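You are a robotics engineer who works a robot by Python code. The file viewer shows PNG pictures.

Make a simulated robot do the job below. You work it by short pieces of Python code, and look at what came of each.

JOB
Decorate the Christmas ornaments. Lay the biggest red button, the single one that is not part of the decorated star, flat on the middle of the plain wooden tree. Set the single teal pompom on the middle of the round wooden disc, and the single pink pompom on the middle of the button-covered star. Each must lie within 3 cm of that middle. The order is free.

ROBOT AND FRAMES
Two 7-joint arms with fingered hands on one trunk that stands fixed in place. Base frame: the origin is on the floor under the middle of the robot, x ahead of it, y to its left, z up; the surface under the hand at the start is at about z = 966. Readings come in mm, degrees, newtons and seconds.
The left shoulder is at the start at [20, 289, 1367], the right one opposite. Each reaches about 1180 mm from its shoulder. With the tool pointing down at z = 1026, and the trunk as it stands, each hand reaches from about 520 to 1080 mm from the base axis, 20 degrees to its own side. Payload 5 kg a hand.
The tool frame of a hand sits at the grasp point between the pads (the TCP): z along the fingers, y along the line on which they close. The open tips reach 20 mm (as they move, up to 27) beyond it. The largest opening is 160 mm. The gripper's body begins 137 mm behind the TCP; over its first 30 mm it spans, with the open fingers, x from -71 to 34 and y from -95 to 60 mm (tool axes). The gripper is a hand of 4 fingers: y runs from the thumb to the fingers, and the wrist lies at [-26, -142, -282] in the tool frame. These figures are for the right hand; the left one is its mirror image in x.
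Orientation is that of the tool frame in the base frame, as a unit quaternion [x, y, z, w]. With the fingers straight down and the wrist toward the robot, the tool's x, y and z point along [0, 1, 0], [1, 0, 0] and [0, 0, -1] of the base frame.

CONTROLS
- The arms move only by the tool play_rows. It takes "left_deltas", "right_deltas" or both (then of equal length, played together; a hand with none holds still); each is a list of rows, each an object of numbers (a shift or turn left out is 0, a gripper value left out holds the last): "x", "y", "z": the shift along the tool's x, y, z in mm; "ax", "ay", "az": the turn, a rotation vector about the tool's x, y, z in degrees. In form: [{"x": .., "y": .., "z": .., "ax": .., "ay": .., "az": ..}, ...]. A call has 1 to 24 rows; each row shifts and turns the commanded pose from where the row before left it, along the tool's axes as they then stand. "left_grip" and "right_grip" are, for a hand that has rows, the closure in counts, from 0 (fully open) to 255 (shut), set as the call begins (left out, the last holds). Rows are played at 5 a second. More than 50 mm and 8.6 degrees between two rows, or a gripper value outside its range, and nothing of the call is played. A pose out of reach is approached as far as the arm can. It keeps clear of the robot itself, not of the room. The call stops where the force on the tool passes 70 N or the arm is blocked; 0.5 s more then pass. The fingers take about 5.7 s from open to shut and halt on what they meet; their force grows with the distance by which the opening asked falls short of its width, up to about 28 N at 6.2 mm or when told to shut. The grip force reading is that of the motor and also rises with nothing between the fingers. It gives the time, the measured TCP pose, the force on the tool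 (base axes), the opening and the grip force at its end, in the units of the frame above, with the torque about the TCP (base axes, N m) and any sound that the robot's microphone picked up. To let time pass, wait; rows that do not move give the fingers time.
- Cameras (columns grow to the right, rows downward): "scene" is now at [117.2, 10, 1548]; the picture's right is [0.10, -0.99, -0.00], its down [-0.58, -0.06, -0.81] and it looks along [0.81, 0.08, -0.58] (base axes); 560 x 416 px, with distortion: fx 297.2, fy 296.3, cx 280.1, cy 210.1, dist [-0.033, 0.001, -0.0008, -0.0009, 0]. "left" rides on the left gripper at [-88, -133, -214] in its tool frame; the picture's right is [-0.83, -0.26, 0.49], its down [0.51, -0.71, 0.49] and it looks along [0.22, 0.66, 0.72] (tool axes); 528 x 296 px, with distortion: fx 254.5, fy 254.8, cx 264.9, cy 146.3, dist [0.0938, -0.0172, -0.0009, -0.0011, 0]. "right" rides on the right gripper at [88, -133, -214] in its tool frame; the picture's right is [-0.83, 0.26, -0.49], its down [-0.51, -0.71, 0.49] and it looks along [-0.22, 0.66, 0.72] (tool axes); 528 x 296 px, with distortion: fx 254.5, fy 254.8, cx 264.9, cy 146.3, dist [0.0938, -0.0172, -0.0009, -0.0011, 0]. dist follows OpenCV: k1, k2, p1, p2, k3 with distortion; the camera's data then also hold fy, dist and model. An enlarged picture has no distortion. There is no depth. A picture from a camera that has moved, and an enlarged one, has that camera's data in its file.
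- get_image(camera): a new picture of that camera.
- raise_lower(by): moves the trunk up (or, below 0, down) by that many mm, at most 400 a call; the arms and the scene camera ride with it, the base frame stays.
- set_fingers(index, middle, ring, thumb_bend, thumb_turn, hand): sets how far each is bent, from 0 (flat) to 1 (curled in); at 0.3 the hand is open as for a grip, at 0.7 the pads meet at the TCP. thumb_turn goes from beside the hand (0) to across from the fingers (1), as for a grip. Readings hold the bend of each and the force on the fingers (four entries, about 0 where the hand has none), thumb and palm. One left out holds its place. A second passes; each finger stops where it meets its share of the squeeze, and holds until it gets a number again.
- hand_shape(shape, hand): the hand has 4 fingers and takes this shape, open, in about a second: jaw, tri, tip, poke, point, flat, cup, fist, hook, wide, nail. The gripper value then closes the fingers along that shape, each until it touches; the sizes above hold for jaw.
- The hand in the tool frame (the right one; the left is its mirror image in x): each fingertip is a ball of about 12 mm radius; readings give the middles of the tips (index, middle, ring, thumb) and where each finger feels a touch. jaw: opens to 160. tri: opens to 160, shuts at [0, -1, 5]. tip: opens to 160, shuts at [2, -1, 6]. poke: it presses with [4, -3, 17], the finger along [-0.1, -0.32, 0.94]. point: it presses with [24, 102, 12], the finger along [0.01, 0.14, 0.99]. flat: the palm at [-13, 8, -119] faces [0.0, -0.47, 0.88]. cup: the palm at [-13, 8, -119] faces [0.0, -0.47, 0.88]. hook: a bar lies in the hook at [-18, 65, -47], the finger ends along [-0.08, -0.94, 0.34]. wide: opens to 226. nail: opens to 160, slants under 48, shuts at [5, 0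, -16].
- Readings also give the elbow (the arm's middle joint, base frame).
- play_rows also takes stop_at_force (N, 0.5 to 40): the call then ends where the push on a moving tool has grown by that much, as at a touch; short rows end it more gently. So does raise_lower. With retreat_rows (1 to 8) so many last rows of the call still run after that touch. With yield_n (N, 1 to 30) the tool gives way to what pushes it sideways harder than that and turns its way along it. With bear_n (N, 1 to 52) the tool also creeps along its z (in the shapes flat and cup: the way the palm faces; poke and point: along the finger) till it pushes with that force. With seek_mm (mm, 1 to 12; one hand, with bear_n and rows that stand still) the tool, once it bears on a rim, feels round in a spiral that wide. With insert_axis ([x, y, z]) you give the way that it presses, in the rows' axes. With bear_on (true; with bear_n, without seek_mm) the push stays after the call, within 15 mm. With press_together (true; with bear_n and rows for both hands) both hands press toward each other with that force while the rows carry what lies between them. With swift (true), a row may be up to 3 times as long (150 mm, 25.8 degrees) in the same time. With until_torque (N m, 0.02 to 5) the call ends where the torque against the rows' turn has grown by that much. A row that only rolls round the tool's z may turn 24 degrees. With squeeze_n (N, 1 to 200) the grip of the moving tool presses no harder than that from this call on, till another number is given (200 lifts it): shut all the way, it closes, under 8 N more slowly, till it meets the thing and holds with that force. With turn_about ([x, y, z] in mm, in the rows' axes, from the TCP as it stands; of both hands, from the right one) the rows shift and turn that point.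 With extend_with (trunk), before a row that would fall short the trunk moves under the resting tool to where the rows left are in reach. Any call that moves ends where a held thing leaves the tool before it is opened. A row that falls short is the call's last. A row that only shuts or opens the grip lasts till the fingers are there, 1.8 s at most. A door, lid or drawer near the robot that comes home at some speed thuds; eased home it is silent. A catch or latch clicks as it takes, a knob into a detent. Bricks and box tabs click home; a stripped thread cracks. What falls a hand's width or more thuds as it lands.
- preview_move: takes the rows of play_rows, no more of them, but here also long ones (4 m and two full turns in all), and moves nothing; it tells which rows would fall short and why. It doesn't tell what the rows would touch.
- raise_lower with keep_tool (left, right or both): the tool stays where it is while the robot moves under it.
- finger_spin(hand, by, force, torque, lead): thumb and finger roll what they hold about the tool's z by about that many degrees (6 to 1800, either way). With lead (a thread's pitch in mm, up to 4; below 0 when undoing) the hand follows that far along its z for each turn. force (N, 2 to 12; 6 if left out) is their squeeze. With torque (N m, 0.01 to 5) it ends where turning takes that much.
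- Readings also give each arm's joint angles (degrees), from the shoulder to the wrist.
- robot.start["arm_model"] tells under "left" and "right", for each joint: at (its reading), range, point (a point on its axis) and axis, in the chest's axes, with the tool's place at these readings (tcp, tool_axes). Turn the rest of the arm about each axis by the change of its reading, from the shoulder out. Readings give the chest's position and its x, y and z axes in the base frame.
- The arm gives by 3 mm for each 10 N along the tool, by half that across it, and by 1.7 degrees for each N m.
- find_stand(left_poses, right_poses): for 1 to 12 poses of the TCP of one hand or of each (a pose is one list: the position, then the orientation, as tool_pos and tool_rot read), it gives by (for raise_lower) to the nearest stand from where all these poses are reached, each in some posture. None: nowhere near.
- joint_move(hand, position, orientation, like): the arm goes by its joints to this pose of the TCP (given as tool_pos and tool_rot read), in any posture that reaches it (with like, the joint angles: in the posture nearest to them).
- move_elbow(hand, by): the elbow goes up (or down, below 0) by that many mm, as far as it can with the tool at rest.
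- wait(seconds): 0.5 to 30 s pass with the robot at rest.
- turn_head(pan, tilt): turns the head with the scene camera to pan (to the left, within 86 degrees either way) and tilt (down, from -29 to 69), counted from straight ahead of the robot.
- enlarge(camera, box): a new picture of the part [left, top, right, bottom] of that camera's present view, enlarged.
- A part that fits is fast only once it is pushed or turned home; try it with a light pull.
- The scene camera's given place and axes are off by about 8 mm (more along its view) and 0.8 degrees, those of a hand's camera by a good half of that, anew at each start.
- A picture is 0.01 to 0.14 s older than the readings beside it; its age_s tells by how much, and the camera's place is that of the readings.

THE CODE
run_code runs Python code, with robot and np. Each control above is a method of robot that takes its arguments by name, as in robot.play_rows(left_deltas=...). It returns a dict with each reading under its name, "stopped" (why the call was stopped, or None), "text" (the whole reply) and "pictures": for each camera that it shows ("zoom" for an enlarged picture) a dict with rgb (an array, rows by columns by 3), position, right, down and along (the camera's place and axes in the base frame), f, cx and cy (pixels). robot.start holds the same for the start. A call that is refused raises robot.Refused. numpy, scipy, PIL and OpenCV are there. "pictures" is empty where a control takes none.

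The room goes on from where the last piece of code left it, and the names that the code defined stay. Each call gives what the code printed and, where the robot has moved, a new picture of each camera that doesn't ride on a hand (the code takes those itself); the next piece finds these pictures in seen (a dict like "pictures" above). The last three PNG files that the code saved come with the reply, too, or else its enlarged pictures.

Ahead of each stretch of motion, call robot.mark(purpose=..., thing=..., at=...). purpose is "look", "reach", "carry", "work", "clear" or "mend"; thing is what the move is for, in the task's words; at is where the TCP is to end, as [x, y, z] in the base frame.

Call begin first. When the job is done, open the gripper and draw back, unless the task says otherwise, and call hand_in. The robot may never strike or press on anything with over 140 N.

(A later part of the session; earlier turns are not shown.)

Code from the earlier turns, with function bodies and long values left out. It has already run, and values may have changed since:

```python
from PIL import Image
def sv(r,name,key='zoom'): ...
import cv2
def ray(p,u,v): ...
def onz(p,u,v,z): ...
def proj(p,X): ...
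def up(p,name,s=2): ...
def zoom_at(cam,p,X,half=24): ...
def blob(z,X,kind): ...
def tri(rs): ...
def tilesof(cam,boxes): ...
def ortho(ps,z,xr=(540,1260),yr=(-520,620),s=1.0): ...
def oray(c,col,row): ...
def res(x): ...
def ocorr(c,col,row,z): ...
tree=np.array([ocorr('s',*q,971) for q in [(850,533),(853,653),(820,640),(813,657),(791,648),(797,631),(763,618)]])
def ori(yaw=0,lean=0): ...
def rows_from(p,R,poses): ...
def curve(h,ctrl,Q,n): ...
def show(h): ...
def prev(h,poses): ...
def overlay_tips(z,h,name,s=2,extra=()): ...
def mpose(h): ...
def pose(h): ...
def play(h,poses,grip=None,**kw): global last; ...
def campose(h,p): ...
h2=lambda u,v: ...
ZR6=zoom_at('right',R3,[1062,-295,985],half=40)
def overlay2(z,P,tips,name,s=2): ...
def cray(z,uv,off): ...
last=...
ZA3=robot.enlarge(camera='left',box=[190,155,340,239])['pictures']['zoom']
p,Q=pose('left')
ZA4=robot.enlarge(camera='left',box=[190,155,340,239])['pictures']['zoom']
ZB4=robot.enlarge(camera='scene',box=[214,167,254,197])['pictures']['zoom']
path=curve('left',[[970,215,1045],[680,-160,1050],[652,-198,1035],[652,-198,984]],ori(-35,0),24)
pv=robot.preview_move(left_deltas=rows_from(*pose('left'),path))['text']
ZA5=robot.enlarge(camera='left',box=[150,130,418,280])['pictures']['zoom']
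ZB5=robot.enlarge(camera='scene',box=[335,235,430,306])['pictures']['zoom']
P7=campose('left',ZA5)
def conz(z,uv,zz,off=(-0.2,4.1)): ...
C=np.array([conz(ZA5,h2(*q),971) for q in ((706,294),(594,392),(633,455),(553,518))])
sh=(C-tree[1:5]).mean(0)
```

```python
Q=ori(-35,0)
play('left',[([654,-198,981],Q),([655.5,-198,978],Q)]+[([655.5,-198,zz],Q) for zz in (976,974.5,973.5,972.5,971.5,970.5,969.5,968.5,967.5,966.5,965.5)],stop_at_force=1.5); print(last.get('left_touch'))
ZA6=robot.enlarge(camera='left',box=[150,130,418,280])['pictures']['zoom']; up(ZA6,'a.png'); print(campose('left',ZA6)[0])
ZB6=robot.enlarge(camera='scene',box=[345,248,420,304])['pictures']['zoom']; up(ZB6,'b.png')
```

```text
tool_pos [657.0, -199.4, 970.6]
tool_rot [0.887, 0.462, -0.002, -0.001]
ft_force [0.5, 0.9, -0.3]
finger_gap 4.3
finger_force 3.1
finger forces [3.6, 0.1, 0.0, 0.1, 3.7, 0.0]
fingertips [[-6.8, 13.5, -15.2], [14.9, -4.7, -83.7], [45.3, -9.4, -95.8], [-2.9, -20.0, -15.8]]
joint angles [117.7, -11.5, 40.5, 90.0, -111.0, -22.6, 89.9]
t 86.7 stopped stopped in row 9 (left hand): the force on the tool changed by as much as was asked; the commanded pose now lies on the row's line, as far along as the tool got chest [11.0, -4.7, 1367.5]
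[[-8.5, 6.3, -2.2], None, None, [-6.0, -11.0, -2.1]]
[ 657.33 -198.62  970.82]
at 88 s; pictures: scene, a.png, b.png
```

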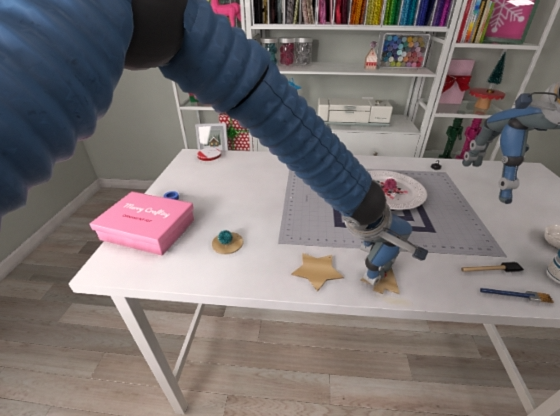

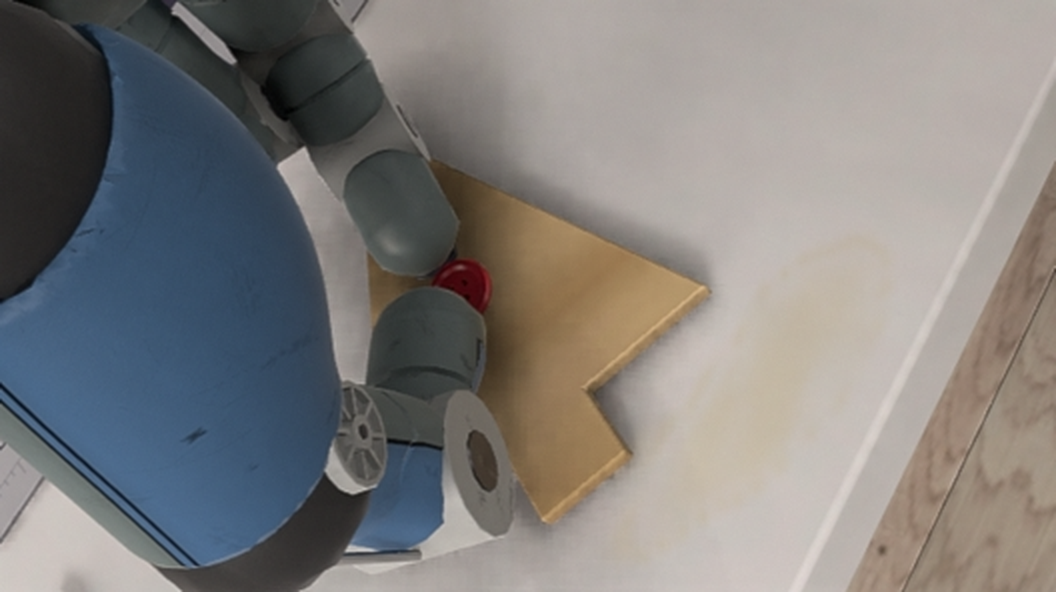

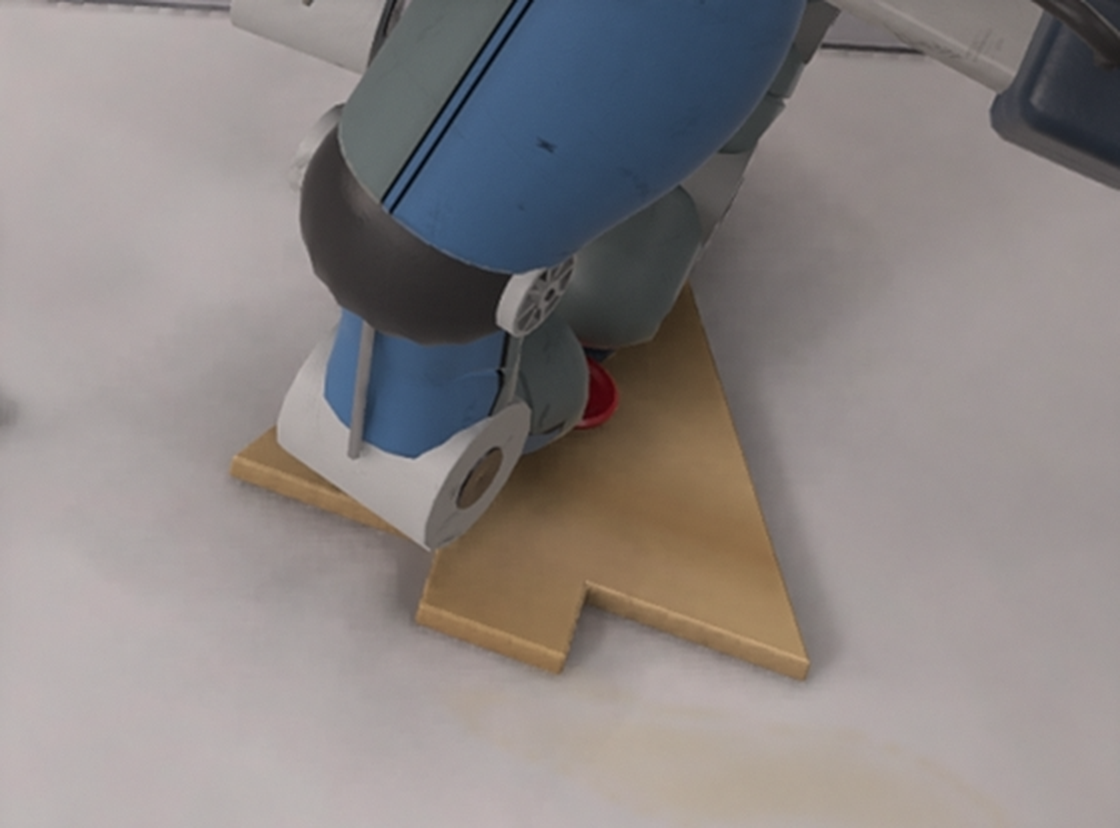

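```python
robot.mark(purpose='clear',thing='biggest red button',at=[680,40,1170])
p,Q=pose('left')
play('left',[(p,Q)],grip=222)
ZA7=robot.enlarge(camera='left',box=[150,130,418,280])['pictures']['zoom']; up(ZA7,'a.png')
ZB7=robot.enlarge(camera='scene',box=[345,248,420,304])['pictures']['zoom']; up(ZB7,'b.png')
```

```text
tool_pos [655.7, -198.0, 969.3]
tool_rot [0.887, 0.462, -0.001, 0.0]
ft_force [-0.1, 0.0, -0.5]
finger_gap 20.5
finger_force 0.1
finger forces [0.0, 0.0, 0.0, 0.0, 0.1, 0.0]
fingertips [[-5.4, 23.5, -15.9], [15.4, -5.9, -73.8], [44.5, -12.3, -87.0], [-3.4, -24.6, -17.3]]
joint angles [117.7, -11.4, 40.5, 90.1, -111.4, -22.7, 90.1]
t 90.9 stopped None chest [10.9, -4.7, 1367.5]
at 92 s; pictures: scene, a.png, b.png
```

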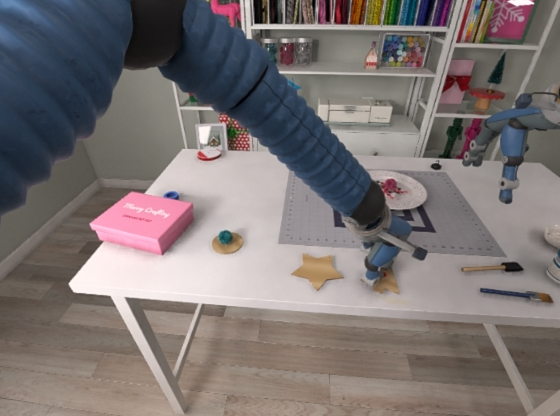

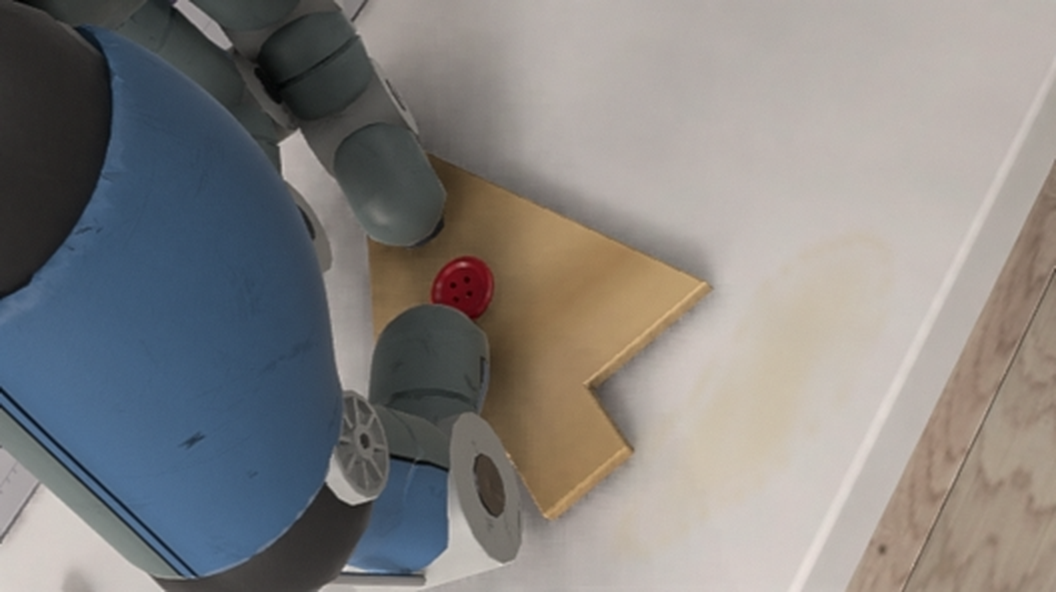

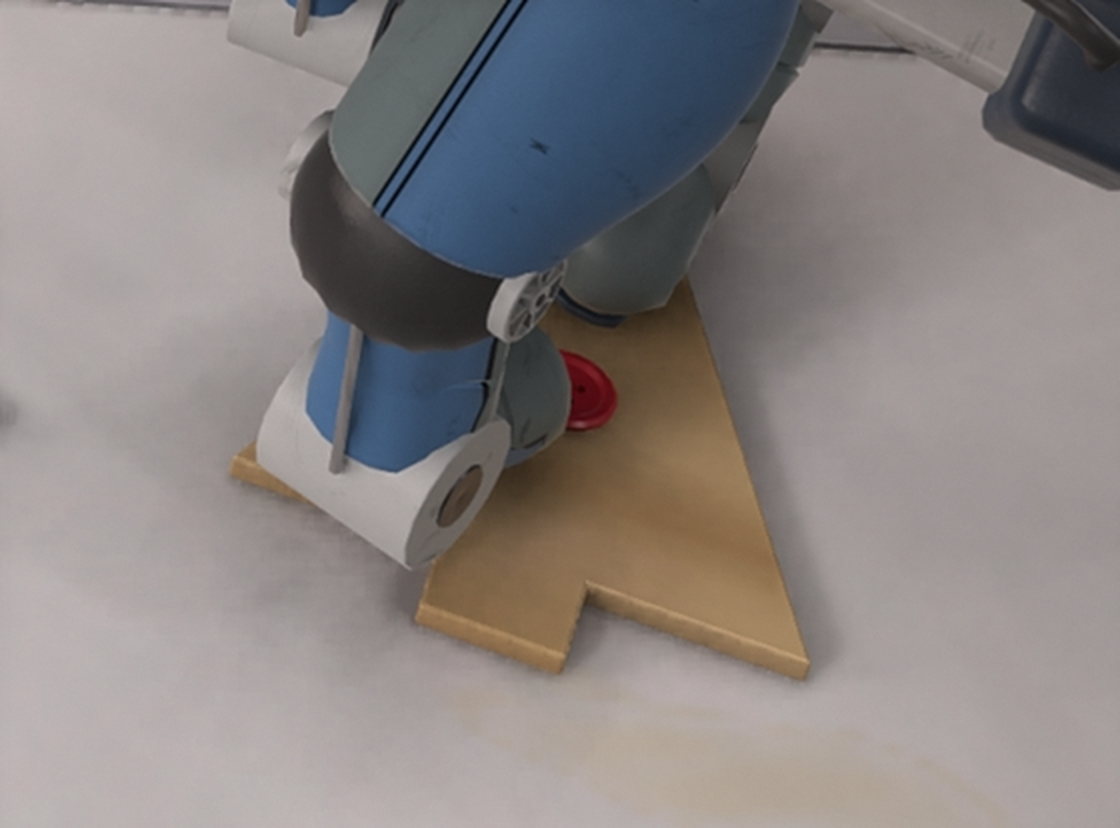

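```python
p,Q=pose('left')
path=curve('left',[p+[0,0,90],p+[0,0,170],[675,0,1185],[680,100,1190]],ori(-20,0),14)
pv=robot.preview_move(left_deltas=rows_from(*pose('left'),path))['text']; print(pv, np.array([q for q,_ in path[:4]]))
assert pv.startswith('every row')
play('left',path,grip=0)
Z1=robot.enlarge(camera='scene',box=[345,248,420,304])['pictures']['zoom']
Z2=robot.enlarge(camera='scene',box=[192,213,267,269])['pictures']['zoom']
Z3=robot.enlarge(camera='scene',box=[350,160,430,220])['pictures']['zoom']
for i,z in enumerate((Z1,Z2,Z3)): Image.fromarray(z['rgb']).save(f'f{i}.png')
c,_=blob(Z1,[657,-200,973],'red'); b=onz(Z1,*c,973)
_,ct=blob(Z1,[640,-205,971],'wood'); Pw=np.array([onz(Z1,*q,969) for q in ct])[:,:2].astype(np.float32); M=cv2.moments(Pw); print('button',b,'tree',M['m10']/M['m00'],M['m01']/M['m00'])
c,_=blob(Z2,[743,228,990],'teal'); print('teal',onz(Z2,*c,990))
_,ct=blob(Z2,[715,215,971],'wood'); Pw=np.array([onz(Z2,*q,969) for q in ct])[:,:2].astype(np.float32); print('disc',cv2.minEnclosingCircle(Pw))
print('star',np.mean([onz(ZR6,*h2(*q),977) for q in ((484,119),(734,280),(697,486),(375,473),(241,212))],axis=0),'pink',onz(ZR6,*h2(541,263),999))
```

```text
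every row is in reach
left fingertips at the last pose, as now bent (base frame): [[698.0, 87.0, 1205.0], [677.0, 116.0, 1263.0], [683.0, 146.0, 1277.0], [654.0, 106.0, 1206.0]] [[ 657.   -199.39  978.25]
 [ 657.03 -199.11  996.41]
 [ 657.22 -196.96 1022.92]
 [ 657.93 -188.91 1055.25]]
tool_pos [677.6, 99.7, 1189.5]
tool_rot [0.819, 0.573, 0.001, 0.001]
ft_force [0.3, 0.1, -0.2]
finger_gap 150.8
finger_force 0.1
finger forces [0.0, 0.0, 0.0, 0.0, 0.1, 0.0]
fingertips [[-0.2, 91.7, 4.5], [14.7, -4.7, -73.6], [44.5, -12.3, -87.0], [0.3, -93.4, 3.7]]
joint angles [143.5, 21.0, 35.0, 111.2, -86.2, -27.6, 62.6]
t 98.6 stopped None chest [10.3, -2.6, 1367.4]
button [ 658.94 -201.71  973.  ] tree 652.8218766928808 -199.72418715855542
teal [743.91 229.08 990.  ]
disc ((744.4383544921875, 224.42347717285156), 47.7533073425293)
star [1063.03 -294.52  977.  ] pink [1061.9  -296.66  999.  ]
at 100 s; pictures: scene, f0.png, f1.png, f2.png
```

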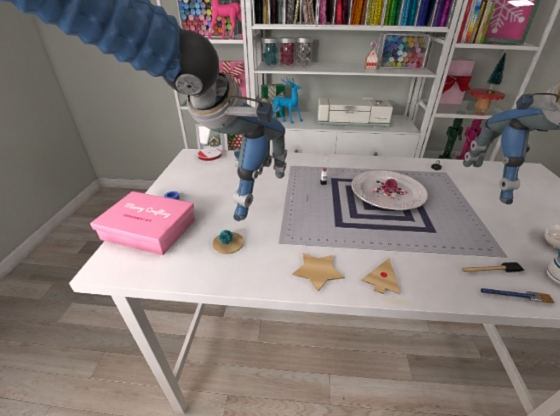

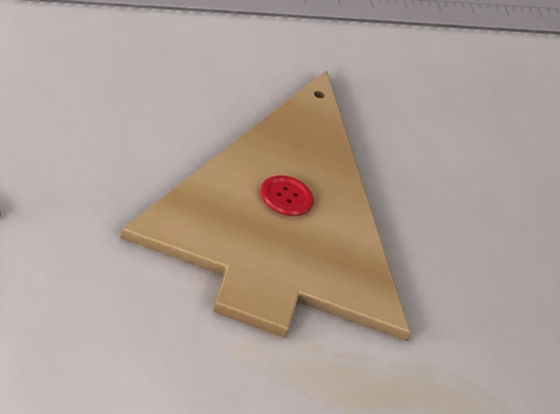

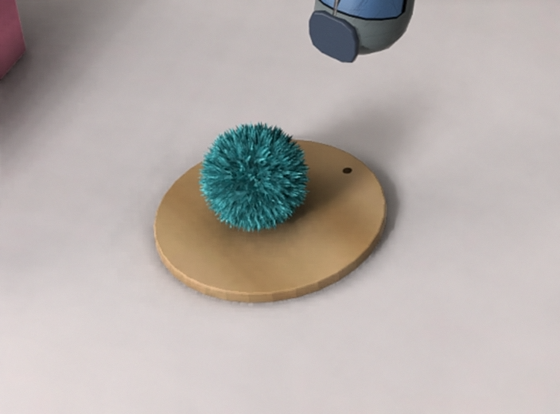

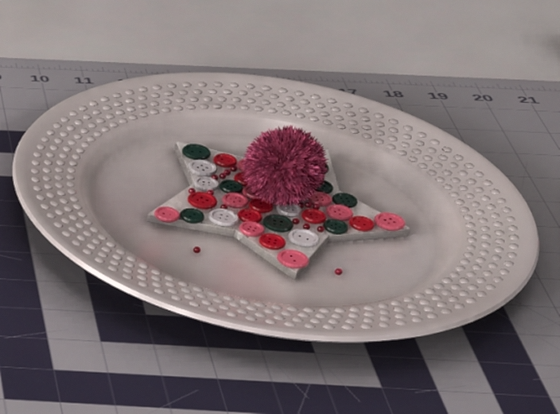

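Request:
hand_in()

```text
Handed in.
```

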